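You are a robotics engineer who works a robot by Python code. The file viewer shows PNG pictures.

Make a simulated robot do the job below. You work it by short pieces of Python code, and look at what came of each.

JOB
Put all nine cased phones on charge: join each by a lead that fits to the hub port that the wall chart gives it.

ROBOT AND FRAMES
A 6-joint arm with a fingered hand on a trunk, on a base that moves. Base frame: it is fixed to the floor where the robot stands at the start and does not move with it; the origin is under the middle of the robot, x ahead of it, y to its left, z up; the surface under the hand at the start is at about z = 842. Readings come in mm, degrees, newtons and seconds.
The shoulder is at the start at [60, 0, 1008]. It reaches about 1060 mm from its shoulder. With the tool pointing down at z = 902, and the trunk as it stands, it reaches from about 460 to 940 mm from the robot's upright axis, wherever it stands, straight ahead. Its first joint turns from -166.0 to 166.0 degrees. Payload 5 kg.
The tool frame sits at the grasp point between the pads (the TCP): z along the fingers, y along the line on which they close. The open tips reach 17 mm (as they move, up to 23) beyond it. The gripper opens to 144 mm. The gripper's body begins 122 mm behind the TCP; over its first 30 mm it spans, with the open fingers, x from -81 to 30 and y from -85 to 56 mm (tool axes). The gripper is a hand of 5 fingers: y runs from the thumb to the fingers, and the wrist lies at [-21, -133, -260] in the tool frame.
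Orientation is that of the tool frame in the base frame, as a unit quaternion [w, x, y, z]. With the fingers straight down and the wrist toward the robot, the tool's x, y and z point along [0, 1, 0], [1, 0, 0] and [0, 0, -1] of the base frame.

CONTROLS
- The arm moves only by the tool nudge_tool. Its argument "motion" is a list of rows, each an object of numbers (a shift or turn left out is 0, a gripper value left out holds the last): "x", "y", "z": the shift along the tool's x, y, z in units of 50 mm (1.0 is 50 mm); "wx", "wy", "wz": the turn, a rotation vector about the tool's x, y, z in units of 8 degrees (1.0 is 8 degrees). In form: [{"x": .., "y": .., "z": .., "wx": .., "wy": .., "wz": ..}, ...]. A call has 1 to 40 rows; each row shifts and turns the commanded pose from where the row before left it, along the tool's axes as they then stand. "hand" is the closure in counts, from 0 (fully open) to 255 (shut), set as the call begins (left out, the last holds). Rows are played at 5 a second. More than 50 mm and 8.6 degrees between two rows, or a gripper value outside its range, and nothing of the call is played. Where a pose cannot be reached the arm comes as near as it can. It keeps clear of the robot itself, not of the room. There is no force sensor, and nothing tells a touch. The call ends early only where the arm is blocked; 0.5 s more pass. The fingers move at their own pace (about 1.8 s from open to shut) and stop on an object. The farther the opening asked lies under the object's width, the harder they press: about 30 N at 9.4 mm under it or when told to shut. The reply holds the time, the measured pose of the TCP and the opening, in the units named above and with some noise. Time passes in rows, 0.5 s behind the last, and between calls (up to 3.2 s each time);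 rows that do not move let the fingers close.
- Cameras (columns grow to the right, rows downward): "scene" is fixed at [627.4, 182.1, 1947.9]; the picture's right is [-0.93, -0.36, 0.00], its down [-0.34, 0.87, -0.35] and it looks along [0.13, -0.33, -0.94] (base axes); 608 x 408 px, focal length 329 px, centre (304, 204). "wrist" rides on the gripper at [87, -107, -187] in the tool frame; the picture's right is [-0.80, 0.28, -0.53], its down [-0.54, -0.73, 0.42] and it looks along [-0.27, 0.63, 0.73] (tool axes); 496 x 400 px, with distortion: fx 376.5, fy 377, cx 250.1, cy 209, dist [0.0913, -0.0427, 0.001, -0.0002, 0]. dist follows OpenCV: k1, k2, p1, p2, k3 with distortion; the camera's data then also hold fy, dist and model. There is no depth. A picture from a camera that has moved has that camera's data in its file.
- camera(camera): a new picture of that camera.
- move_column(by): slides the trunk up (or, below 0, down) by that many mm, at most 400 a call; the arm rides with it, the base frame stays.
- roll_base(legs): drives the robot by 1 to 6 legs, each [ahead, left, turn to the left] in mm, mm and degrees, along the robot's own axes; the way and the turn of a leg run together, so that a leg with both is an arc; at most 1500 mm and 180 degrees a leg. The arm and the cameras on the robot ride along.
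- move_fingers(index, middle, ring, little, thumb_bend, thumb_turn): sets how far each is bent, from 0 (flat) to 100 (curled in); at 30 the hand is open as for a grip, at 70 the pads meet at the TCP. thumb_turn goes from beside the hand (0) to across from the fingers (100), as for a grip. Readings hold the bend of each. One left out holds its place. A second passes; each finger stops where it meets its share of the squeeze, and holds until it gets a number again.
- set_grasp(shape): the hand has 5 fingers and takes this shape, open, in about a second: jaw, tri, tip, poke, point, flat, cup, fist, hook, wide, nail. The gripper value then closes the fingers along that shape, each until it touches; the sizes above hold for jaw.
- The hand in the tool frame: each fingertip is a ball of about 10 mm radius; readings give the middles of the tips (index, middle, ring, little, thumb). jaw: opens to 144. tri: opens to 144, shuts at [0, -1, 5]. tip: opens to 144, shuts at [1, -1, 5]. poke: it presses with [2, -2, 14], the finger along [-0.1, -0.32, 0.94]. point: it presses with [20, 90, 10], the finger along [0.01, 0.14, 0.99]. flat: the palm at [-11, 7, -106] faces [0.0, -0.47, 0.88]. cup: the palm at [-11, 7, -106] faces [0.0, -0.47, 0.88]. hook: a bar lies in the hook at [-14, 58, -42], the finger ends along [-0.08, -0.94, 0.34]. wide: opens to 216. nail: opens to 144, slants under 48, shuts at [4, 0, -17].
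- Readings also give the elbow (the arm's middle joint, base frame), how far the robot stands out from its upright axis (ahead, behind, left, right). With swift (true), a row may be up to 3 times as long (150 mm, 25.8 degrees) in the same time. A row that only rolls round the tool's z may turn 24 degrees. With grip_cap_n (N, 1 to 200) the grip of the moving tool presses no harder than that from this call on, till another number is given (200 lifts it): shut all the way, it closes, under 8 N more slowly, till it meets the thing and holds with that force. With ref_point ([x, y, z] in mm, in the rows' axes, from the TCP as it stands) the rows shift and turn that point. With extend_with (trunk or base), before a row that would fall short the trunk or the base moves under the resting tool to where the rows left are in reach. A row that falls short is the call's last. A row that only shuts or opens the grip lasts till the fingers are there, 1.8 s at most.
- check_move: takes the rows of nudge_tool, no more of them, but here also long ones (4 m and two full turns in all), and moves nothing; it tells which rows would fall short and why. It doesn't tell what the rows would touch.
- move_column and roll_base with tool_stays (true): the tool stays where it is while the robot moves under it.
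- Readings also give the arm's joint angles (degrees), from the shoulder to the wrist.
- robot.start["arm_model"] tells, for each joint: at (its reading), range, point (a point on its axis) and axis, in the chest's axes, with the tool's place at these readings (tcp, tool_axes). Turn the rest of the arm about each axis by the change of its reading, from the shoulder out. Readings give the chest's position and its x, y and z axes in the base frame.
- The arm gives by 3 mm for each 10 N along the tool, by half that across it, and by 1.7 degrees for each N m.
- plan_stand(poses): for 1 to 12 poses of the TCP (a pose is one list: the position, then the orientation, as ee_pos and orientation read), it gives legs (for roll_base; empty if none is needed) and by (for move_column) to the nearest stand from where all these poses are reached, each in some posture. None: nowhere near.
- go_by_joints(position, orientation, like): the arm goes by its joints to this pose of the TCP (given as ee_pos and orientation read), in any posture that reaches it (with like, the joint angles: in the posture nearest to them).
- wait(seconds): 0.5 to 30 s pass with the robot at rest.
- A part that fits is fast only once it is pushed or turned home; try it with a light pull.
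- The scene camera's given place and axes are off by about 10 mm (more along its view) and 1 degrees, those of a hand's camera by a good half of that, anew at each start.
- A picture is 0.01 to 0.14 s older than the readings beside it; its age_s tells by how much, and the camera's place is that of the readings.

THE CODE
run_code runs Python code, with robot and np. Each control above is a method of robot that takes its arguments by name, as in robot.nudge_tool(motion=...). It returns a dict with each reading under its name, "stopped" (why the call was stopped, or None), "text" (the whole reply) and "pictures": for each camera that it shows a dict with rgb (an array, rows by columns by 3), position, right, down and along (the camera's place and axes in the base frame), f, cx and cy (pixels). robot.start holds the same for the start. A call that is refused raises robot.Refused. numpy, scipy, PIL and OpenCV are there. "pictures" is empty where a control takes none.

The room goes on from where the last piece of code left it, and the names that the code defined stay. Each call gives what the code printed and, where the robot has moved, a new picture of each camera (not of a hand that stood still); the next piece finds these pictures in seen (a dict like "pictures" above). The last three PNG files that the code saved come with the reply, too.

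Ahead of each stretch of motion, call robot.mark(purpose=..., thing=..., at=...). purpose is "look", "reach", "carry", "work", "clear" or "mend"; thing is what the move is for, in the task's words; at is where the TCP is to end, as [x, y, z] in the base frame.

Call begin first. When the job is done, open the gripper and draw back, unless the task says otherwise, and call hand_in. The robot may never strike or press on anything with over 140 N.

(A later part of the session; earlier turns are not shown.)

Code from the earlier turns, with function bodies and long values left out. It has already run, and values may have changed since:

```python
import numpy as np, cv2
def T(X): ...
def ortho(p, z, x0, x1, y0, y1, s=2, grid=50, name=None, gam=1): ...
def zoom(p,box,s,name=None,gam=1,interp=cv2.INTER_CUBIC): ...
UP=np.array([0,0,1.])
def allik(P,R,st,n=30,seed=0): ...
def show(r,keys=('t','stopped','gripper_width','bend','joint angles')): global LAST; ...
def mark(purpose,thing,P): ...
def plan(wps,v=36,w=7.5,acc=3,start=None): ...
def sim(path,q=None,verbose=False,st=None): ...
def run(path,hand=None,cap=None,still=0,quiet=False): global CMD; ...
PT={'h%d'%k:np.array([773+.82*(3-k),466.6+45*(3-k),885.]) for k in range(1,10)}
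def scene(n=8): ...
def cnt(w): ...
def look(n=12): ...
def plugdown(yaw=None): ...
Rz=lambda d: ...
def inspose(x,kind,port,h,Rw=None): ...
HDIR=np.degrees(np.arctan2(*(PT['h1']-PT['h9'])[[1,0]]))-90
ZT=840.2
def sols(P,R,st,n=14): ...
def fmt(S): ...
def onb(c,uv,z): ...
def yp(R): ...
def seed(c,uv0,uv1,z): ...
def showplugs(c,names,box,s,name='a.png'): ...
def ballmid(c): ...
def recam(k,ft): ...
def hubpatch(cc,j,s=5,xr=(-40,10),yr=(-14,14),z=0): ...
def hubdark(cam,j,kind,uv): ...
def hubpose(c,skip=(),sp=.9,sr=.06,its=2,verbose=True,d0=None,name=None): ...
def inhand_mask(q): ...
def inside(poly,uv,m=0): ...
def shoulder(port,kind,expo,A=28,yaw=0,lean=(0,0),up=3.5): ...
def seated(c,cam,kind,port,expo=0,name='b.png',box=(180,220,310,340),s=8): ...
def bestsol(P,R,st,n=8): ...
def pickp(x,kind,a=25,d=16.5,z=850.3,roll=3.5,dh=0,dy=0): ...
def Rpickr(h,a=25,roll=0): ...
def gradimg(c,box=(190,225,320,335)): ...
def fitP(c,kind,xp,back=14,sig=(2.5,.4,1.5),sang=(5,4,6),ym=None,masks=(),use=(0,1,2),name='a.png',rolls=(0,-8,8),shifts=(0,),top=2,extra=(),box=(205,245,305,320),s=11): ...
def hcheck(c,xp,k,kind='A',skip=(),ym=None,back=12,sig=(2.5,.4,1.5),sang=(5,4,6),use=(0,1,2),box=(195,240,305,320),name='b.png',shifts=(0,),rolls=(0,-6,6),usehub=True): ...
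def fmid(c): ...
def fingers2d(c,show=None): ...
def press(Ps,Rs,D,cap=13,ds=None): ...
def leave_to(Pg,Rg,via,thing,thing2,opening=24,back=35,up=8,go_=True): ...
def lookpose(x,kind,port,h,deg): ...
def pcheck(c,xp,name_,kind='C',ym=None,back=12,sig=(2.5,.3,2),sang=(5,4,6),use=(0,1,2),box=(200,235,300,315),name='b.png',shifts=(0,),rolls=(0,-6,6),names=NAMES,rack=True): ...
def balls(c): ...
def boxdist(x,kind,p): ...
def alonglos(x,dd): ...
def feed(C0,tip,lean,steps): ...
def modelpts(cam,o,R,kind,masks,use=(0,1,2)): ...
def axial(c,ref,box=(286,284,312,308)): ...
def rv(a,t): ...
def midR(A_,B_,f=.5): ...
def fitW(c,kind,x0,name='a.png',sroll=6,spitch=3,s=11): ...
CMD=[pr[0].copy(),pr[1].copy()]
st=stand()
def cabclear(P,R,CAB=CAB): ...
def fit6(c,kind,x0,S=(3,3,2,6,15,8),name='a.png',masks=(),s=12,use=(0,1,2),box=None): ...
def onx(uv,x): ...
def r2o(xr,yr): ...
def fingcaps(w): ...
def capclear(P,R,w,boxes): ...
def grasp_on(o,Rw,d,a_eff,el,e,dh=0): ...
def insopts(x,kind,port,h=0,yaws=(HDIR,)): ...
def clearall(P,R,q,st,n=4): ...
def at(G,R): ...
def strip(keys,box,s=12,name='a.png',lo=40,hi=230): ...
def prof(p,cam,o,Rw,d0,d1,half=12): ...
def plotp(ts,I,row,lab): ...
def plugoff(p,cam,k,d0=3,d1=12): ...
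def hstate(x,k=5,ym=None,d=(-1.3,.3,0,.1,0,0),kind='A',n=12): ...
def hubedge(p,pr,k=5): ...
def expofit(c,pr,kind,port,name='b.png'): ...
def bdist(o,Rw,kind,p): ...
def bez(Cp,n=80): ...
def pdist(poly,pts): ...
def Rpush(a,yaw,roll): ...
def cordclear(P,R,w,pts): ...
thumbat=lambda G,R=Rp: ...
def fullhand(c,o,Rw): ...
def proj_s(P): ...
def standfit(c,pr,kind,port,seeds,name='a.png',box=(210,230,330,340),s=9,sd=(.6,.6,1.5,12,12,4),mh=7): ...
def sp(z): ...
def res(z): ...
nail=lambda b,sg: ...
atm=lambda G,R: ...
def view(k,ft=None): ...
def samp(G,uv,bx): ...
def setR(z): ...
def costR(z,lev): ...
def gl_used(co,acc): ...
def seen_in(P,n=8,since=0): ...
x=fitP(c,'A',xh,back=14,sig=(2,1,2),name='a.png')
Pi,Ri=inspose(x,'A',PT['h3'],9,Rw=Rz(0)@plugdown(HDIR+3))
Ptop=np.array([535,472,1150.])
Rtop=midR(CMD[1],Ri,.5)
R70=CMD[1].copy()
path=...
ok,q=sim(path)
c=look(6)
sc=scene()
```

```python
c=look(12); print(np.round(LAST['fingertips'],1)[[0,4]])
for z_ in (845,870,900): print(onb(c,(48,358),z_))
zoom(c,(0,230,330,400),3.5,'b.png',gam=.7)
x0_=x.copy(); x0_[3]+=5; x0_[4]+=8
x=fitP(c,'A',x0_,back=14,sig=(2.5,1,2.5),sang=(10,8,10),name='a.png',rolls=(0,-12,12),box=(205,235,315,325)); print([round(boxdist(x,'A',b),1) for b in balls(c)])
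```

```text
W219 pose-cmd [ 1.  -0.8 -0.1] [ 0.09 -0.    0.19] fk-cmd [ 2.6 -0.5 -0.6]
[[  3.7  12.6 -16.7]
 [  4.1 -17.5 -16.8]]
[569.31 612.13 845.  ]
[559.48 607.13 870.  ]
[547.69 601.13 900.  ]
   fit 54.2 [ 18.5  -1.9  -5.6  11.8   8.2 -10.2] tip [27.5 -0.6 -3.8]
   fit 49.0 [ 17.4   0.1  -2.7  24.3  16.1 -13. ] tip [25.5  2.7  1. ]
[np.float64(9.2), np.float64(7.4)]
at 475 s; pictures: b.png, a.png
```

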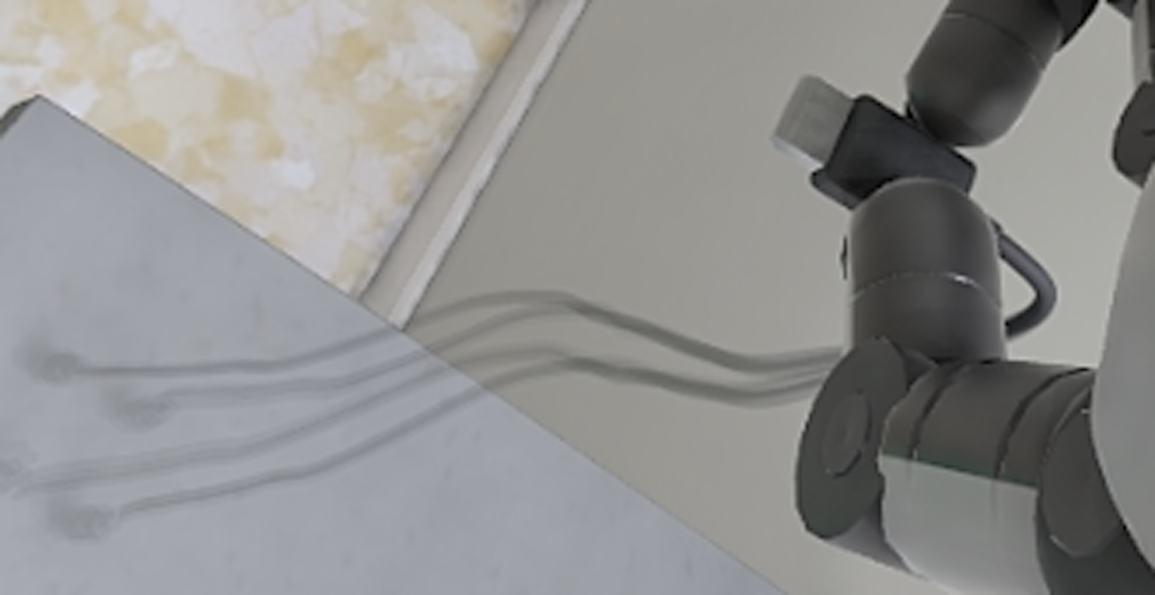

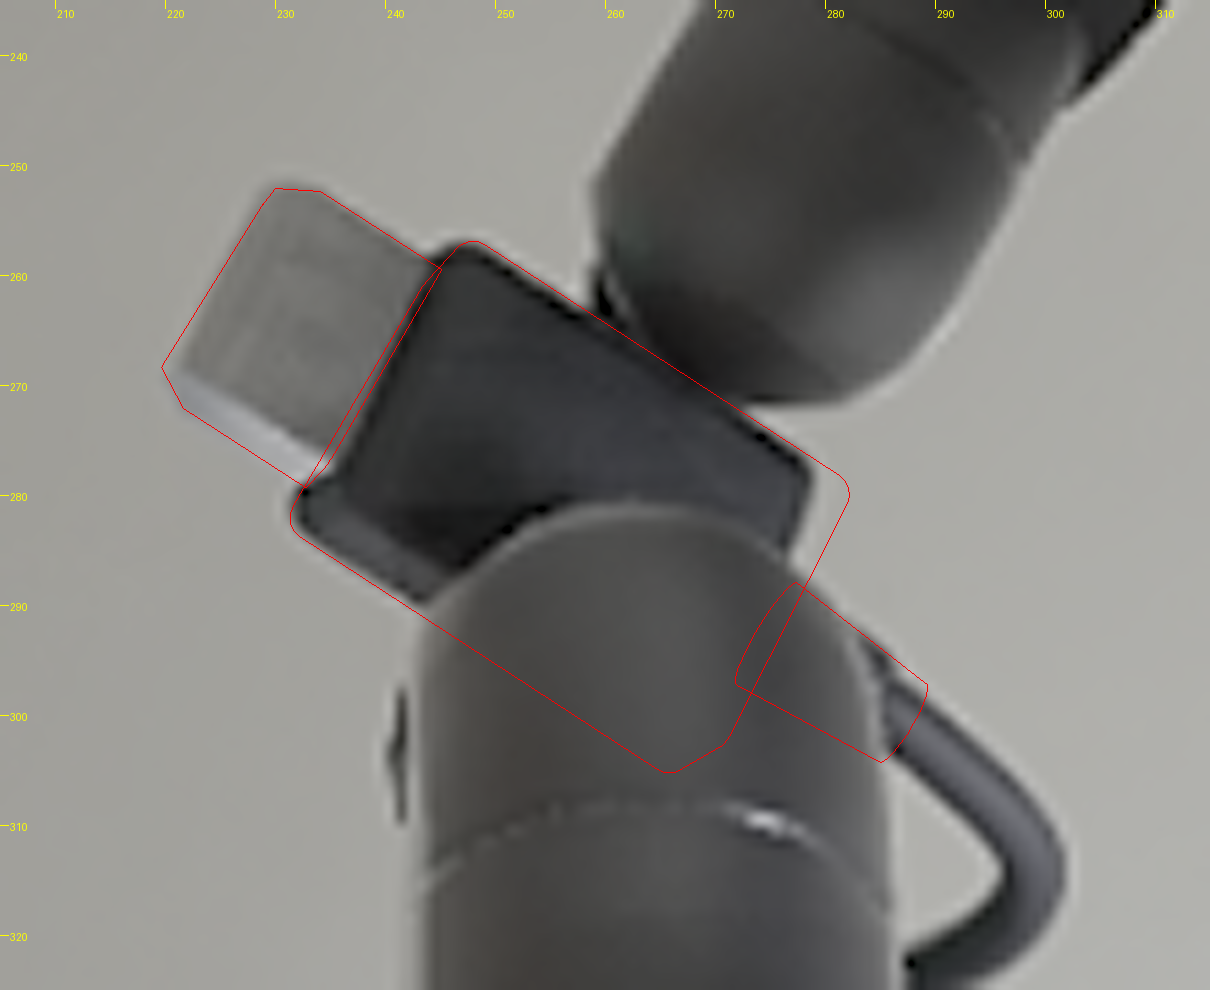

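```python
path=plan([(np.array([490,600,1230.]),R70),(np.array([540,592,1130.]),R70),(np.array([610,570,1020.]),R70),(np.array([668,548,905.]),R70)],v=36,acc=2); ok,q=sim(path)
if ok: run(path)
c=look(6); print(np.round(LAST['fingertips'],1)[[0,4]]); zoom(c,(0,0,496,400),2,'b.png',gam=.7)
x0_=x.copy()
x=fitP(c,'A',x0_,back=14,sig=(2.5,1,2.5),sang=(14,8,10),name='a.png',rolls=(0,-12,12),box=(205,235,315,325)); print([round(boxdist(x,'A',b),1) for b in balls(c)])
```

```text
sim: rows 13 err 0.0 jump 7 margin 19 q5 44..73 clear 91 ('knuckle', 'table') q [ 33.  24.   0. 119. -97. -44.  43.]
TCP [668.3 548.  905. ] t=482.0 stopped=None gripper_width=7.2 bend=[74.0, 100.0, 100.0, 100.0, 52.0, 100.0] joint angles=[33.0, 23.5, 0.0, 118.7, -97.5, -44.7, 43.3]
   meas-cmd [ 0.3 -0.   0. ] [0.12 0.11 0.11]
W220 pose-cmd [ 0.4 -0.2 -0.1] [0.1  0.2  0.16] fk-cmd [2.  0.2 1.2]
[[  5.4  13.4 -14.5]
 [  4.1 -17.5 -16.8]]
   fit 58.6 [ 19.7  -2.6  -5.5   5.    2.2 -11. ] tip [28.8 -2.3 -4.7]
   fit 57.7 [ 19.8  -3.   -6.3   7.    2.1 -12.7] tip [28.9 -2.7 -5.2]
[np.float64(9.2), np.float64(9.7)]
at 482 s; pictures: scene, wrist, b.png, a.png
```

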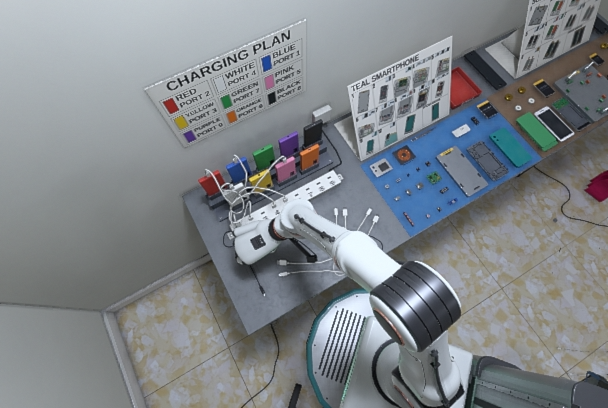

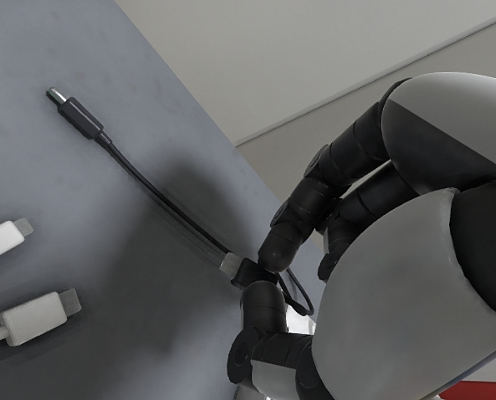

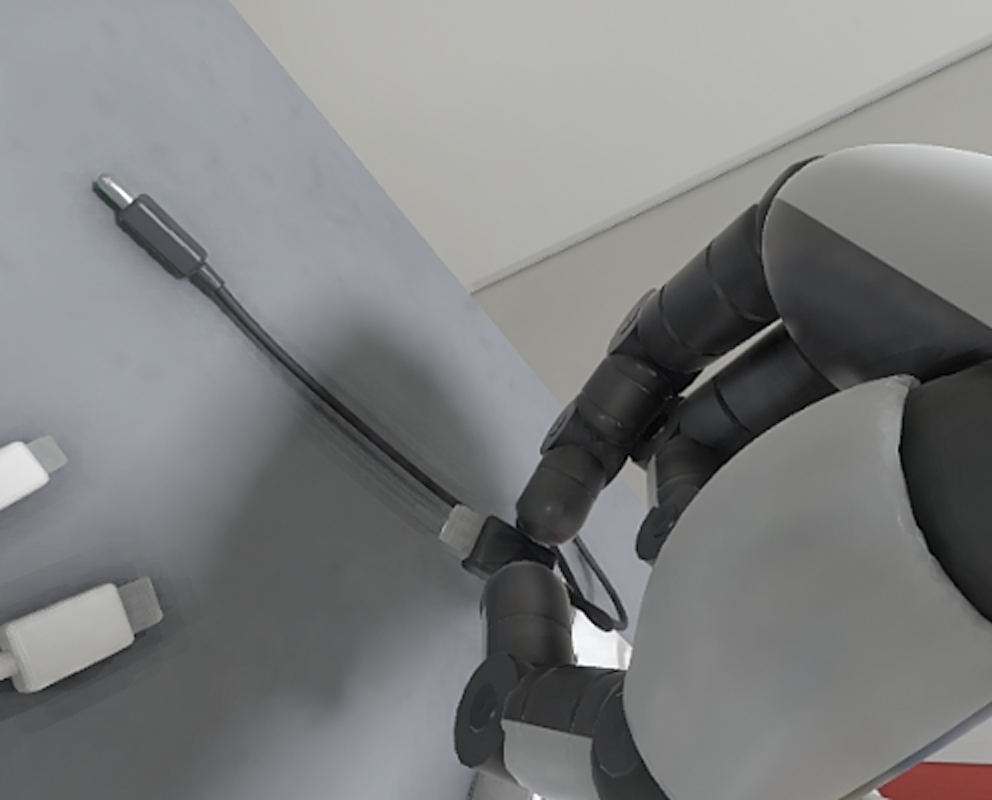

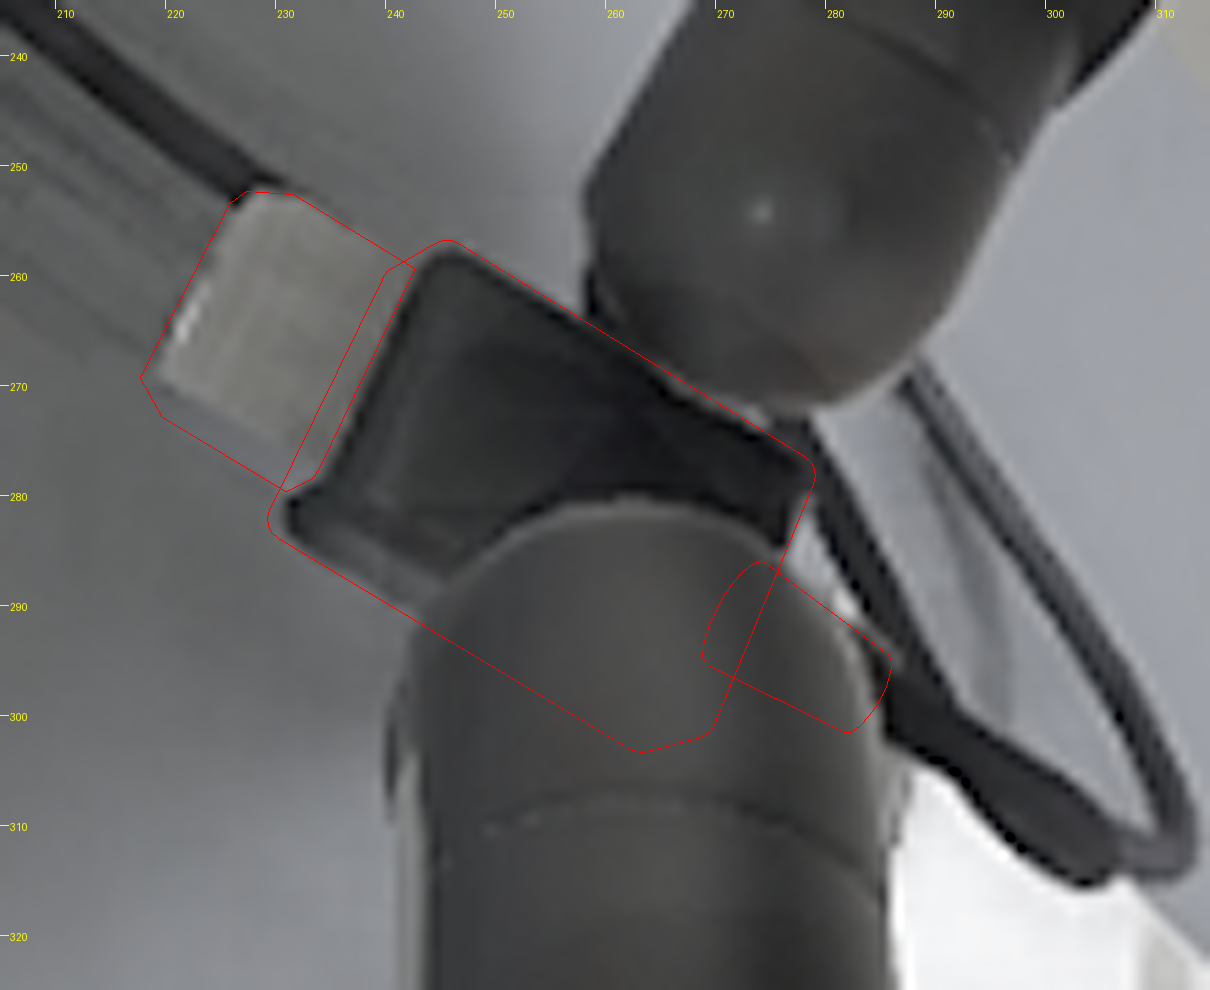

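```python
xp5,(op5,Rp5)=fitW(c,'R',np.r_[seed(c,(64,106),(97,132),4.3),0,0],name='a.png',sroll=15)
for uv in ((110,143),(150,186),(200,232),(228,253),(280,276),(290,300),(303,313),(290,270),(312,310)): print(uv,onb(c,uv,ZT+2).round(0))
xa6,_=fitW(c,'A',np.r_[seed(c,(62,305),(5,328),4.3),0,0],name='b.png'); 
sc=scene(); ortho(sc,ZT+4,440,800,300,700,s=2.5,name='c.png')
```

```text
bench fit 62.4 [ 536.4  592.5 -175.4   27.3   -0.8]
(110, 143) [569. 598. 842.]
(150, 186) [605. 594. 842.]
(200, 232) [655. 595. 842.]
(228, 253) [686. 598. 842.]
(280, 276) [751. 620. 842.]
(290, 300) [772. 608. 842.]
(303, 313) [794. 608. 842.]
(290, 270) [763. 634. 842.]
(312, 310) [807. 618. 842.]
   bench fit 94.7 [599.2 502.2  54.2  -5.4  -1.6]
at 482 s; pictures: a.png, b.png, c.png
```

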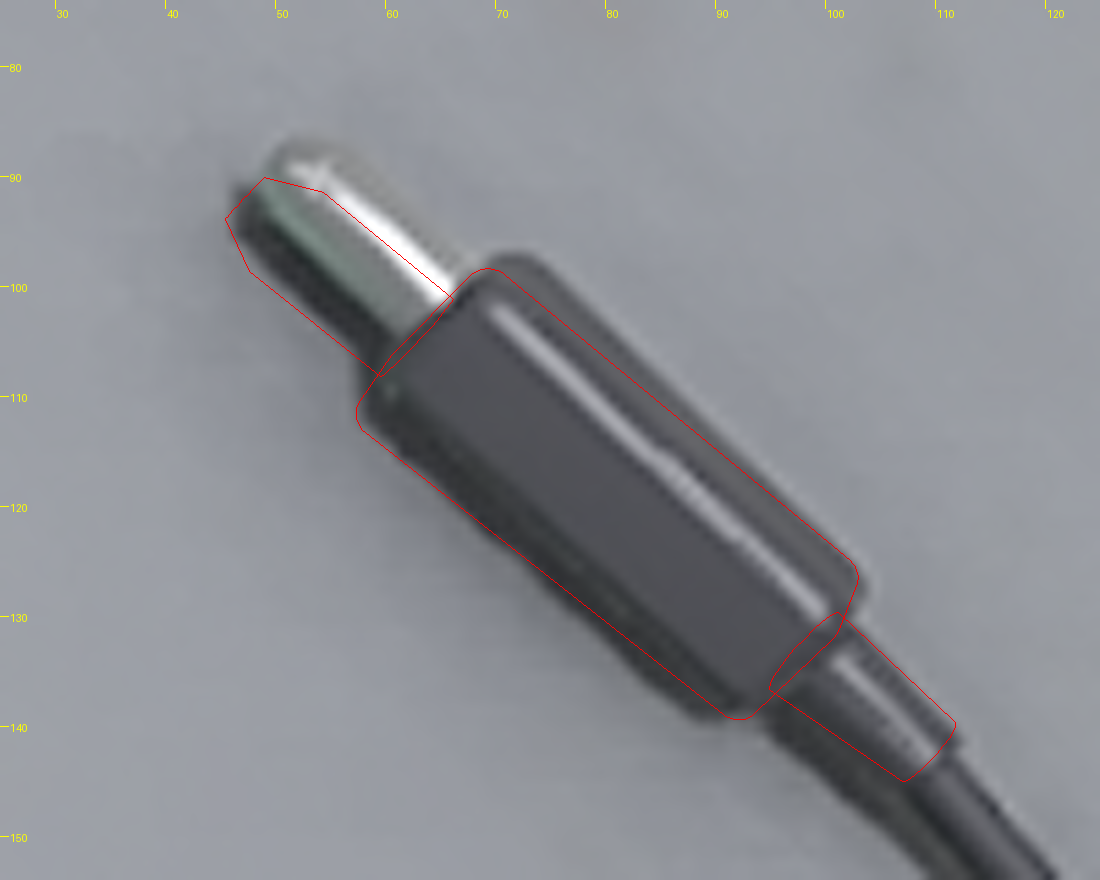

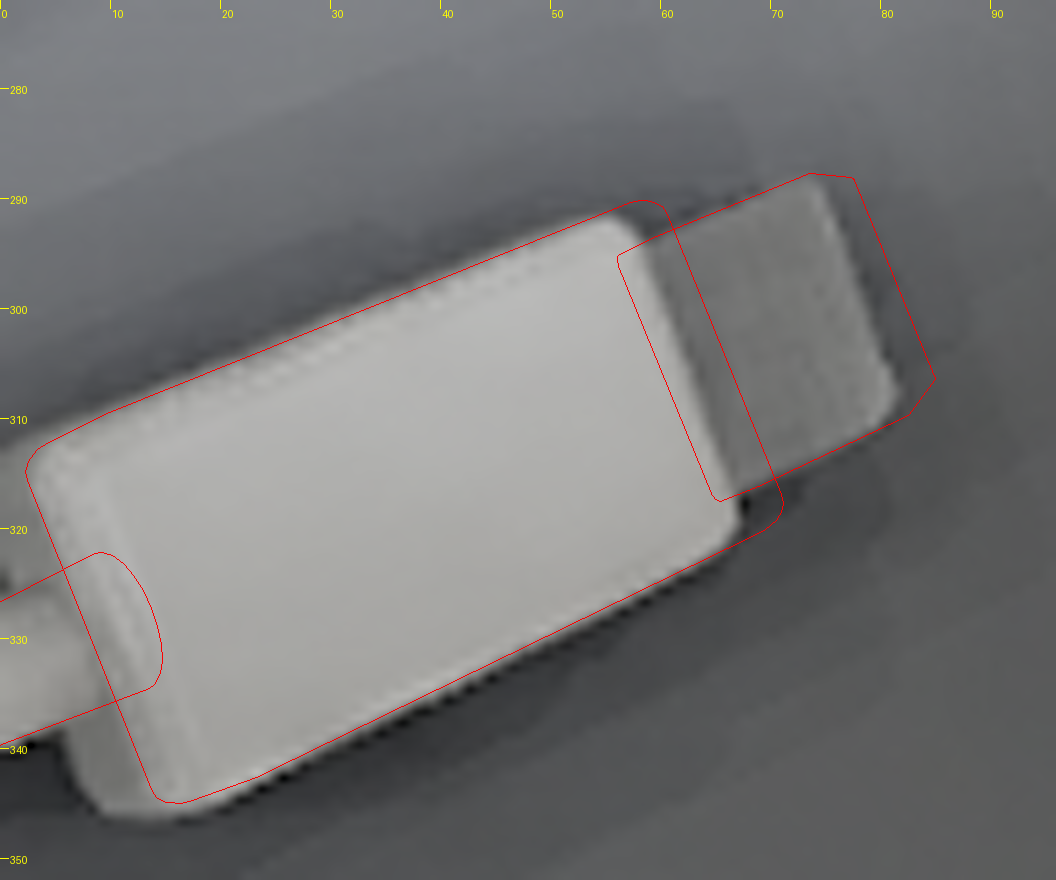

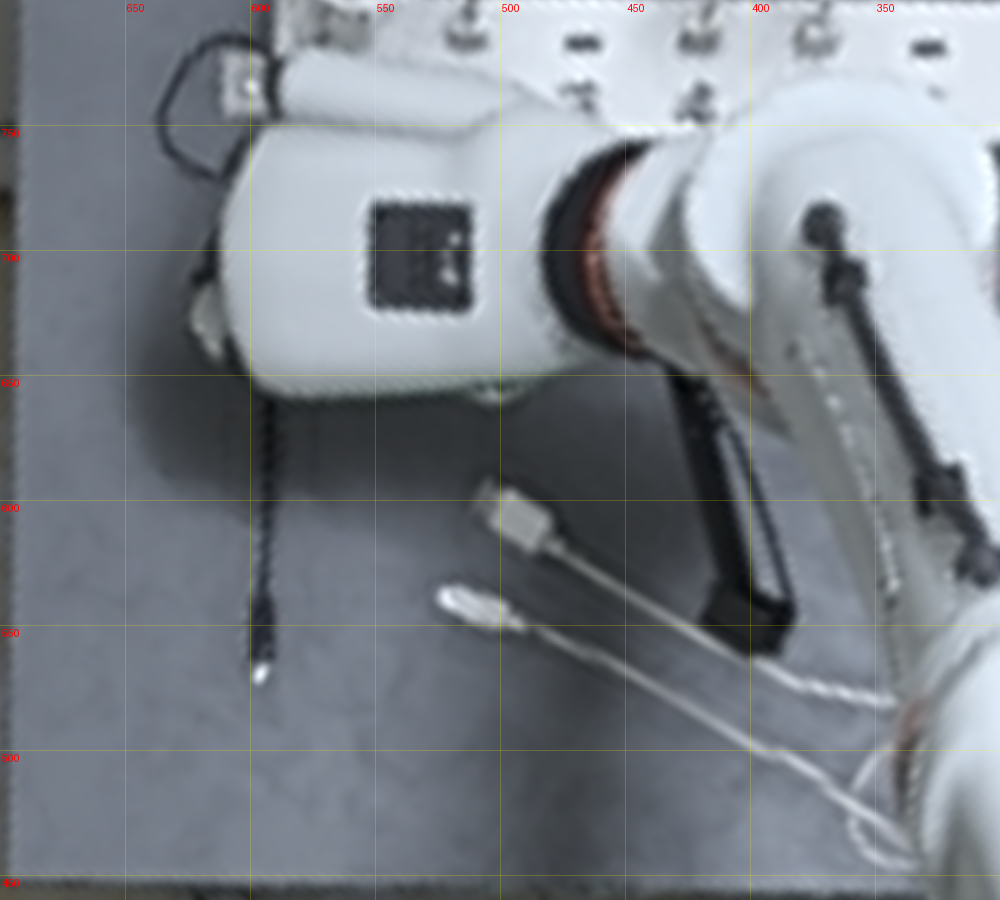

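```python
Pd,Rd=pickp([643,535,180],'A',a=28,d=16.5,z=849.6,roll=0); print(Pd,fmt(sols(Pd,Rd,st)))
path=plan([(Pd+[0,3,40],midR(CMD[1],Rd,.75)),(Pd+UP*12,Rd)],v=20); ok,q=sim(path); print(clearall(Pd,Rd,q,st))
mark('mend','hub plug of the black lead, reseated on the bench',Pd)
run(path)
run([(Pd+UP*d_,Rd) for d_ in (8,5,3,1.5,0)],cap=6,hand=255,still=1)
c=look(6); print(np.round(LAST['fingertips'],1)[[0,4]],ballmid(c))
x6,(o6,R6),_=fit6(c,'A',[641,534,ZT+4.3,180,0,0],S=(3,3,1.5,8,12,8),name='a.png'); xh=fullhand(c,o6,R6); print(xh.round(1),[round(boxdist(xh,'A',b),1) for b in balls(c)])
```

```text
[654.74 535.2  832.99] [35, 58, 75, -113, -91, 110] m51 c-14curl | [35, 58, 75, 13, 91, -124] m48 c-14curl
  sim: rows 9 err 0.0 jump 11 margin 30 q5 46..93 clear -8 ('curl', 'hub') q [  35.   57.    0.   75. -113.  -93.  111.]
[(-14, ('curl', 'hub'), [738.0, 550.0, 866.0]), (2, ('palm', 'hub'), [735.0, 525.0, 932.0]), (6, ('curl2', 'table'), [713.0, 573.0, 862.0]), (9, ('curl2', 'hub'), [713.0, 573.0, 862.0])]
TCP [656.6 536.8 849.3] t=484.3 stopped=None gripper_width=6.7 bend=[74.0, 100.0, 100.0, 100.0, 52.0, 100.0] joint angles=[35.2, 55.4, 0.0, 76.5, -113.2, -90.9, 109.2]
   meas-cmd [1.9 1.6 4.3] [ 0.24 -1.64  0.37]
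TCP [659.2 536.6 842.8] t=485.7 stopped=None gripper_width=6.0 bend=[74.0, 100.0, 100.0, 100.0, 52.0, 100.0] joint angles=[35.2, 54.6, 0.0, 78.1, -113.9, -87.8, 105.2]
   meas-cmd [4.4 1.4 9.8] [ 0.59 -4.52  0.73]
W221 pose-cmd [ 4.6  0.9 10.3] [ 0.57 -4.49  0.7 ] fk-cmd [6.8 1.5 9.7]
[[  3.5  12.5 -14.6]
 [  3.3 -17.9 -17.2]] (array([661.78, 548.48, 858.2 ]), array([663.39, 518.08, 860.22]))
   6-fit 53.0 [643.8 533.8 845.1 184.6  -5.3   0.7]
[15.  -2.1  4.6 22.8 -3.9 -4.7] [np.float64(10.6), np.float64(15.0)]
at 486 s; pictures: scene, wrist, a.png
```

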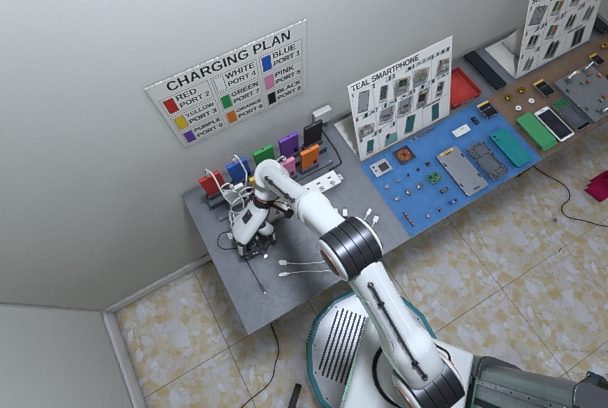

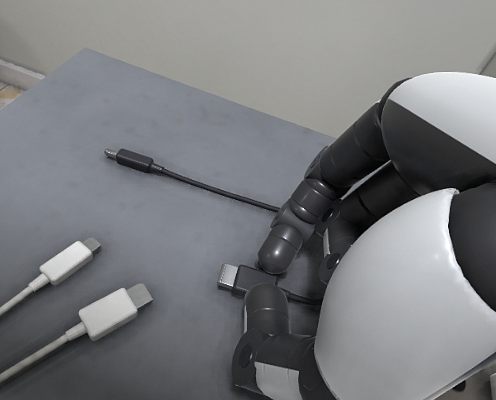

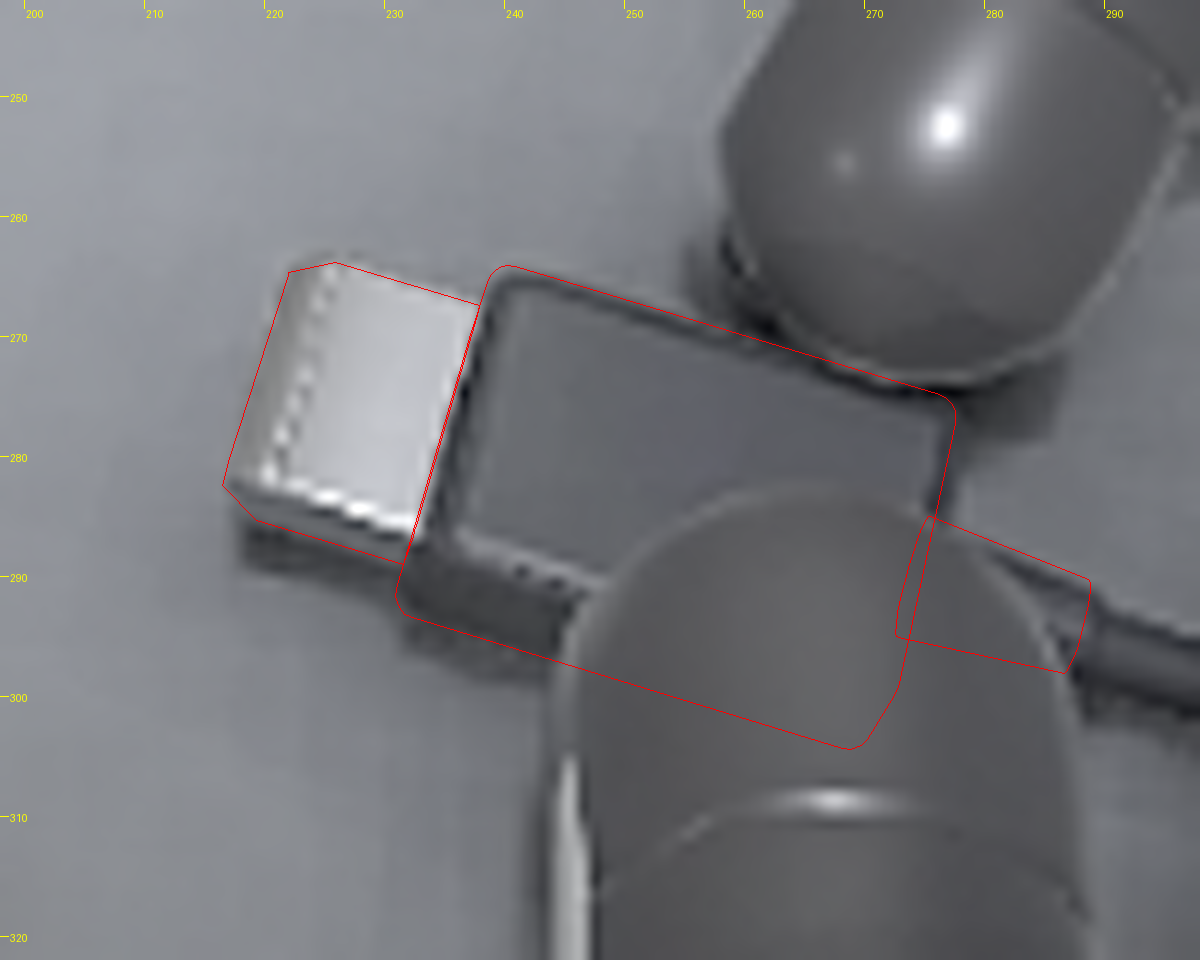

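```python
Pd,Rd=pickp([622,548,180],'A',a=26,d=16.5,z=849.6,roll=0); q=allik(Pd,Rd,st,14)[0]; print(Pd,clearall(Pd,Rd,q,st))
P1,R1=CMD[0].copy(),CMD[1].copy()
run([(P1+[0,0,12],midR(R1,Rd)),(P1+[-5,3,20],Rd),(Pd+[6,-3,18],Rd),(Pd+UP*15,Rd)],cap=9,hand=255)
c=look(8); print(np.round(LAST['fingertips'],1)[[0,4]],ballmid(c))
x=fitP(c,'A',[18,-2.5,-4,15,-3,-5],back=14,sig=(2.5,1,2.5),sang=(14,8,10),name='a.png',rolls=(0,-12,12),box=(205,235,315,325)); print([round(boxdist(x,'A',b),1) for b in balls(c)])
```

```text
[634.33 548.2  832.83] [(6, ('curl', 'hub'), [716.0, 563.0, 869.0]), (8, ('curl2', 'table'), [692.0, 586.0, 864.0]), (10, ('palm', 'hub'), [711.0, 538.0, 935.0]), (13, ('curl', 'table'), [716.0, 563.0, 869.0])]
TCP [634.  549.4 847.4] t=486.9 stopped=None gripper_width=5.2 bend=[74.0, 99.0, 100.0, 100.0, 52.0, 100.0] joint angles=[34.0, 52.4, 0.0, 82.3, -113.5, -87.2, 106.6]
   meas-cmd [-0.4  1.2 -0.4] [0.12 0.2  0.18]
W222 pose-cmd [ 0.3  0.5 -0.3] [0.16 0.27 0.15] fk-cmd [1.6 0.3 0.4]
[[  4.6  11.8 -14.9]
 [  3.3 -17.9 -17.2]] (array([637.11, 560.45, 862.94]), array([639.37, 530.75, 864.34]))
   fit 41.9 [ 13.3  -6.2   3.6  22.2 -14.5  -1.3] tip [21.5 -8.5  7. ]
   fit 26.6 [ 16.1  -6.7  -3.4   3.9 -16.  -23.6] tip [24.9 -9.2 -2.8]
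[np.float64(11.2), np.float64(14.3)]
at 488 s; pictures: scene, wrist, a.png
```

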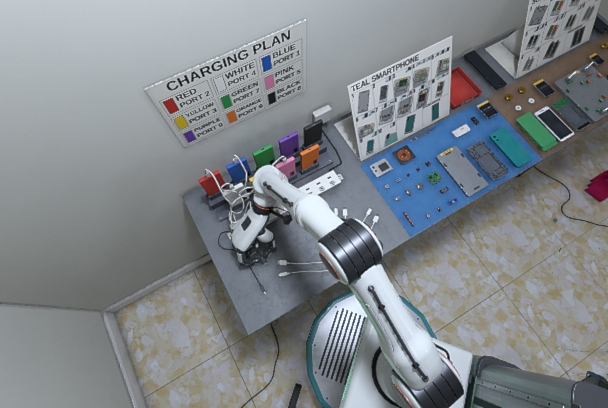

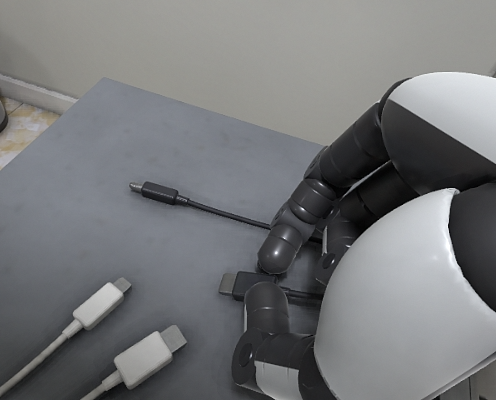

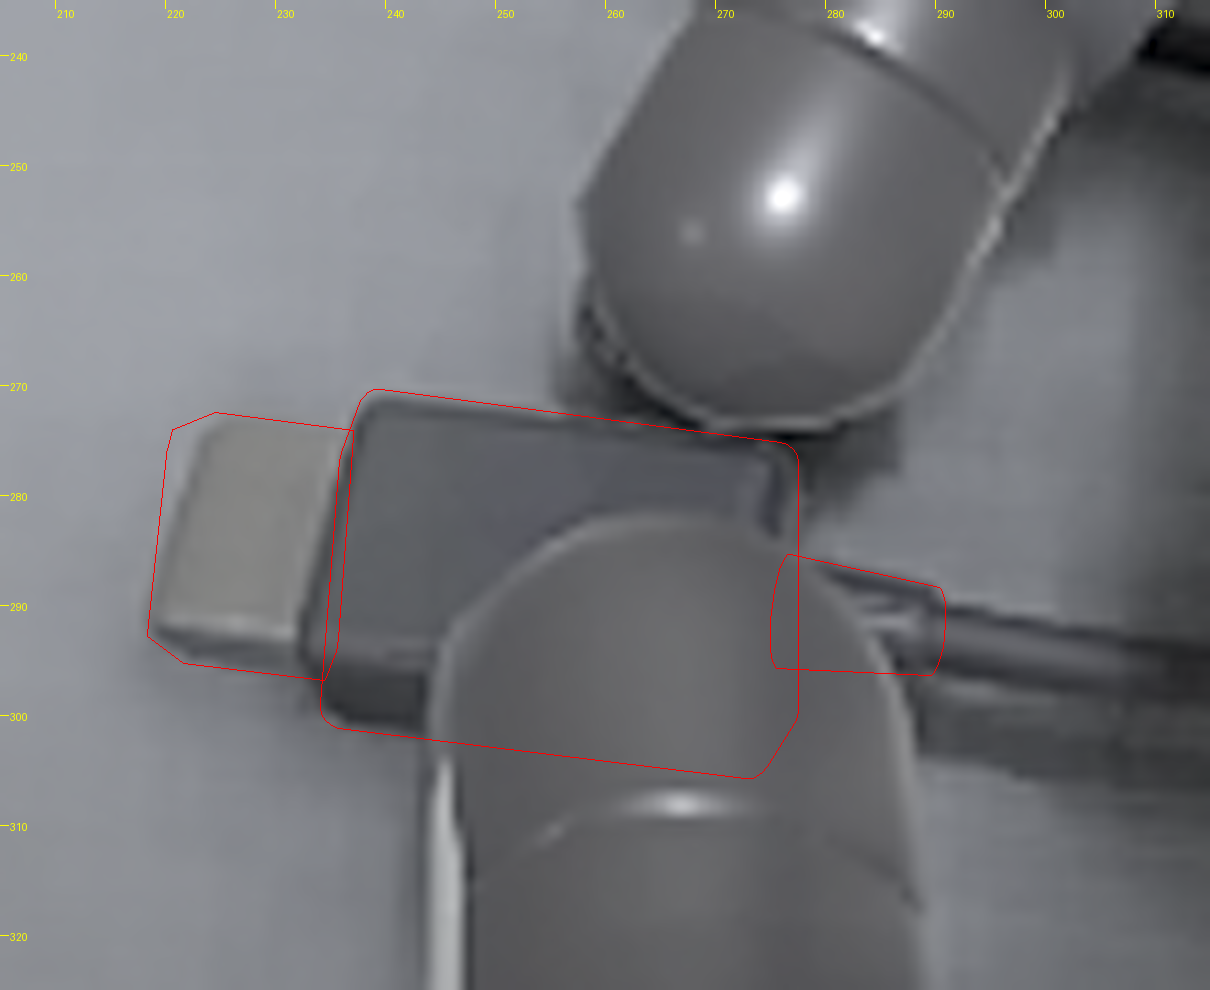

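```python
run([(Pd+UP*11,Rd),(Pd+UP*8,Rd)],cap=6,hand=255)
run([(Pd+UP*8,Rd)],hand=cnt(25))
c=look(8); print(np.round(LAST['fingertips'],1)[[0,4]],ballmid(c))
xa5,(oa5,Ra5)=fitW(c,'A',[619,543,192,0,0],name='a.png',sroll=10)
```

```text
TCP [634.2 549.1 841. ] t=488.6 stopped=None gripper_width=5.8 bend=[74.0, 97.0, 99.0, 100.0, 52.0, 100.0] joint angles=[34.0, 53.1, 0.0, 82.1, -113.5, -86.8, 106.1]
   meas-cmd [-0.2  0.9  0.2] [0.12 0.2  0.18]
TCP [634.2 549.1 840.8] t=490.3 stopped=None gripper_width=25.3 bend=[72.0, 93.0, 95.0, 97.0, 48.0, 100.0] joint angles=[34.0, 53.1, 0.0, 82.1, -113.5, -86.7, 106.1]
   meas-cmd [-0.2  0.9 -0. ] [0.12 0.2  0.18]
W223 pose-cmd [ 0.1  0.4 -0.4] [0.13 0.28 0.17] fk-cmd [1.7 0.8 1. ]
[[  3.3  22.5 -15.9]
 [  3.5 -23.2 -17.6]] (array([638.46, 571.08, 856.22]), array([639.17, 525.38, 857.73]))
   bench fit 41.9 [617.2 545.7 196.2  -4.4  -1.7]
at 490 s; pictures: scene, wrist, a.png
```

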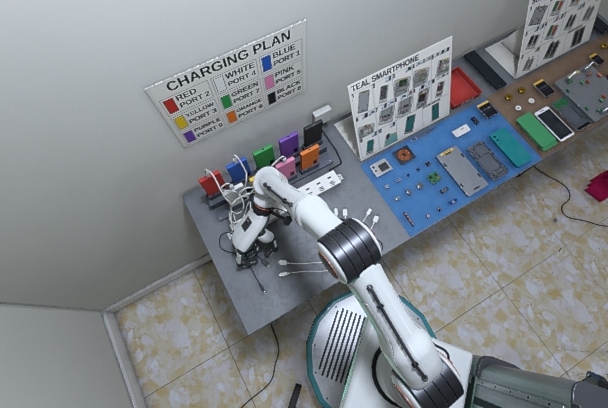

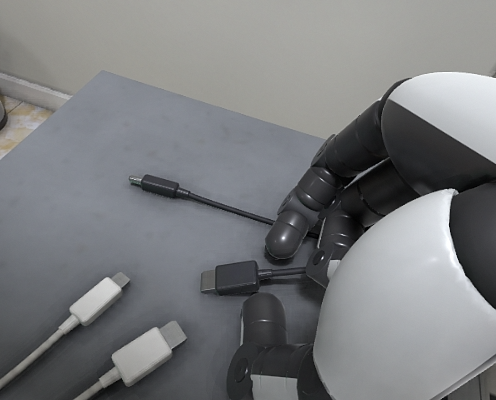

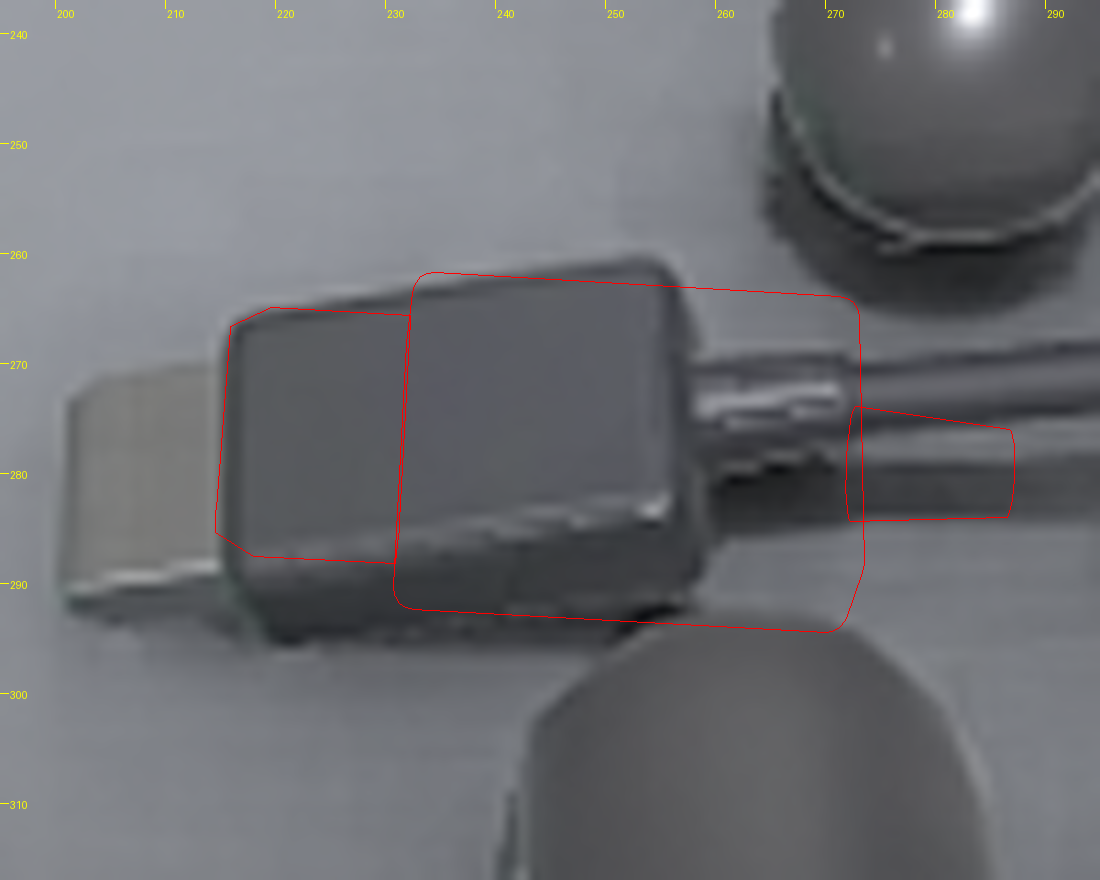

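```python
xa5,(oa5,Ra5)=fitW(c,'A',np.r_[seed(c,(216,280),(258,275),4.2),0,0],name='b.png',sroll=6)
Pp,Rp_=pickp(xa5,'A',a=27,d=16.5,z=849.8,roll=0,dh=-3)
path=[(Pp*.5+CMD[0]*.5+[0,0,5.5],midR(CMD[1],Rp_,.35)),(Pp+UP*9,midR(CMD[1],Rp_,.7)),(Pp+UP*8,Rp_)]
ok,q=sim(path+[(Pp,Rp_)]); print(clearall(Pp,Rp_,q,st)); assert ok
run(path)
c=look(8); print(ballmid(c))
xa5,(oa5,Ra5)=fitW(c,'A',np.r_[xa5[:3],0,0],name='a.png',sroll=6)
```

```text
bench fit 70.7 [ 610.1  540.5 -151.1    1.5   -2.5]
  sim: rows 4 err 0.0 jump 6 margin 46 q5 93..104 clear 7 ('curl2', 'table') q [  28.   60.    0.   70. -118. -104.  105.]
[(7, ('curl2', 'table'), [656.0, 606.0, 863.0]), (10, ('wr', 'front'), [787.0, 499.0, 1036.0]), (11, ('curl', 'table'), [688.0, 596.0, 867.0]), (13, ('fore', 'front'), [804.0, 488.0, 1056.0])]
Traceback (most recent call last):
  File "code368", line 5, in <module>
    run(path)
    ~~~^^^^^^
  File "code11", line 58, in run
    r=robot.nudge_tool(motion=rows_of(seg),**kw); CMD=[np.array(seg[-1][0]),np.array(seg[-1][1])]
Refused: row 1 steps farther than a row can; nothing moved
at 490 s; pictures: scene, wrist, b.png
```

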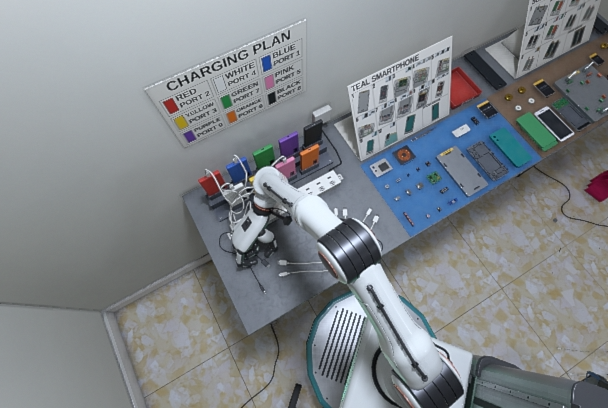

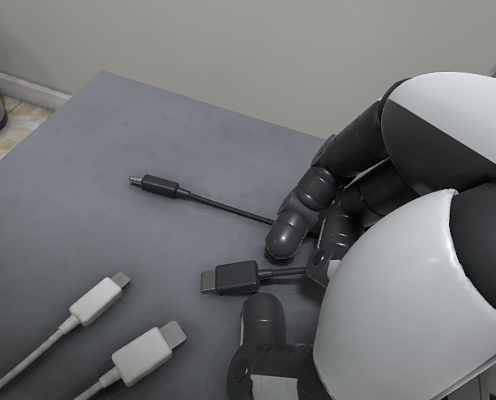

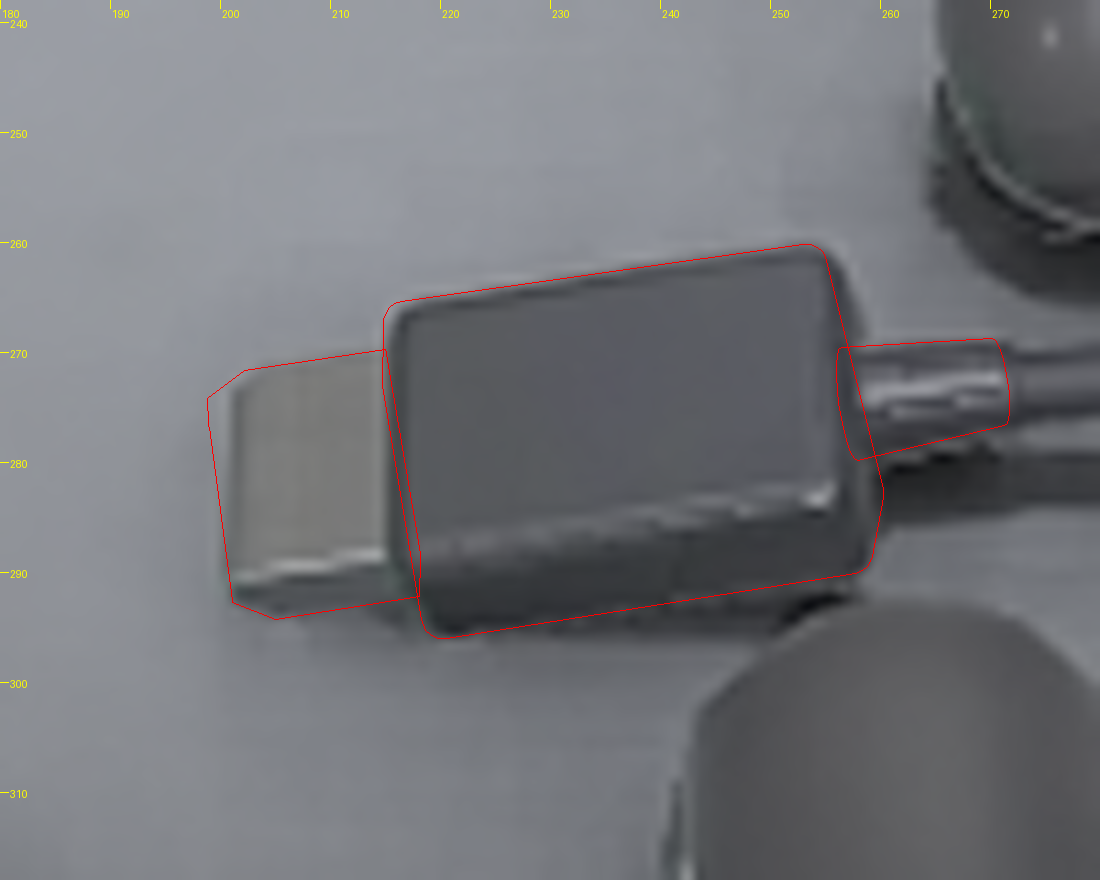

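```python
Pp,Rp_=pickp(xa5,'A',a=25,d=16.5,z=849.8,roll=0,dh=-9)
path=plan([(Pp*.5+CMD[0]*.5+[0,0,6.5],midR(CMD[1],Rp_,.5)),(Pp+UP*8,Rp_)],acc=2)
ok,q=sim(path+[(Pp,Rp_)]); print(clearall(Pp,Rp_,q,st)); assert ok
run(path)
c=look(8); print(ballmid(c))
xa5,(oa5,Ra5)=fitW(c,'A',np.r_[xa5[:3],0,0],name='a.png',sroll=6)
```

```text
sim: rows 5 err 0.0 jump 4 margin 46 q5 88..98 clear 9 ('curl2', 'table') q [  30.   57.    0.   75. -118.  -97.  102.]
[(9, ('curl2', 'table'), [661.0, 602.0, 865.0]), (14, ('curl', 'table'), [692.0, 589.0, 870.0]), (18, ('palm', 'hub'), [694.0, 563.0, 936.0]), (20, ('knuckle', 'table'), [616.0, 604.0, 876.0])]
TCP [621.  547.2 840.3] t=491.6 stopped=None gripper_width=25.3 bend=[72.0, 93.0, 95.0, 96.0, 48.0, 100.0] joint angles=[29.7, 56.3, 0.0, 75.4, -117.8, -98.1, 102.8]
   meas-cmd [ 0.2 -0.2 -0.7] [0.06 0.32 0.25]
W224 pose-cmd [ 0.7 -0.3 -0.3] [0.1  0.29 0.18] fk-cmd [ 1.  -0.3  0.9]
(array([617.31, 569.42, 856.49]), array([633.49, 526.67, 857.97]))
   bench fit 44.6 [ 610.7  540.5 -150.2    0.1    0. ]
at 492 s; pictures: scene, wrist, a.png
```

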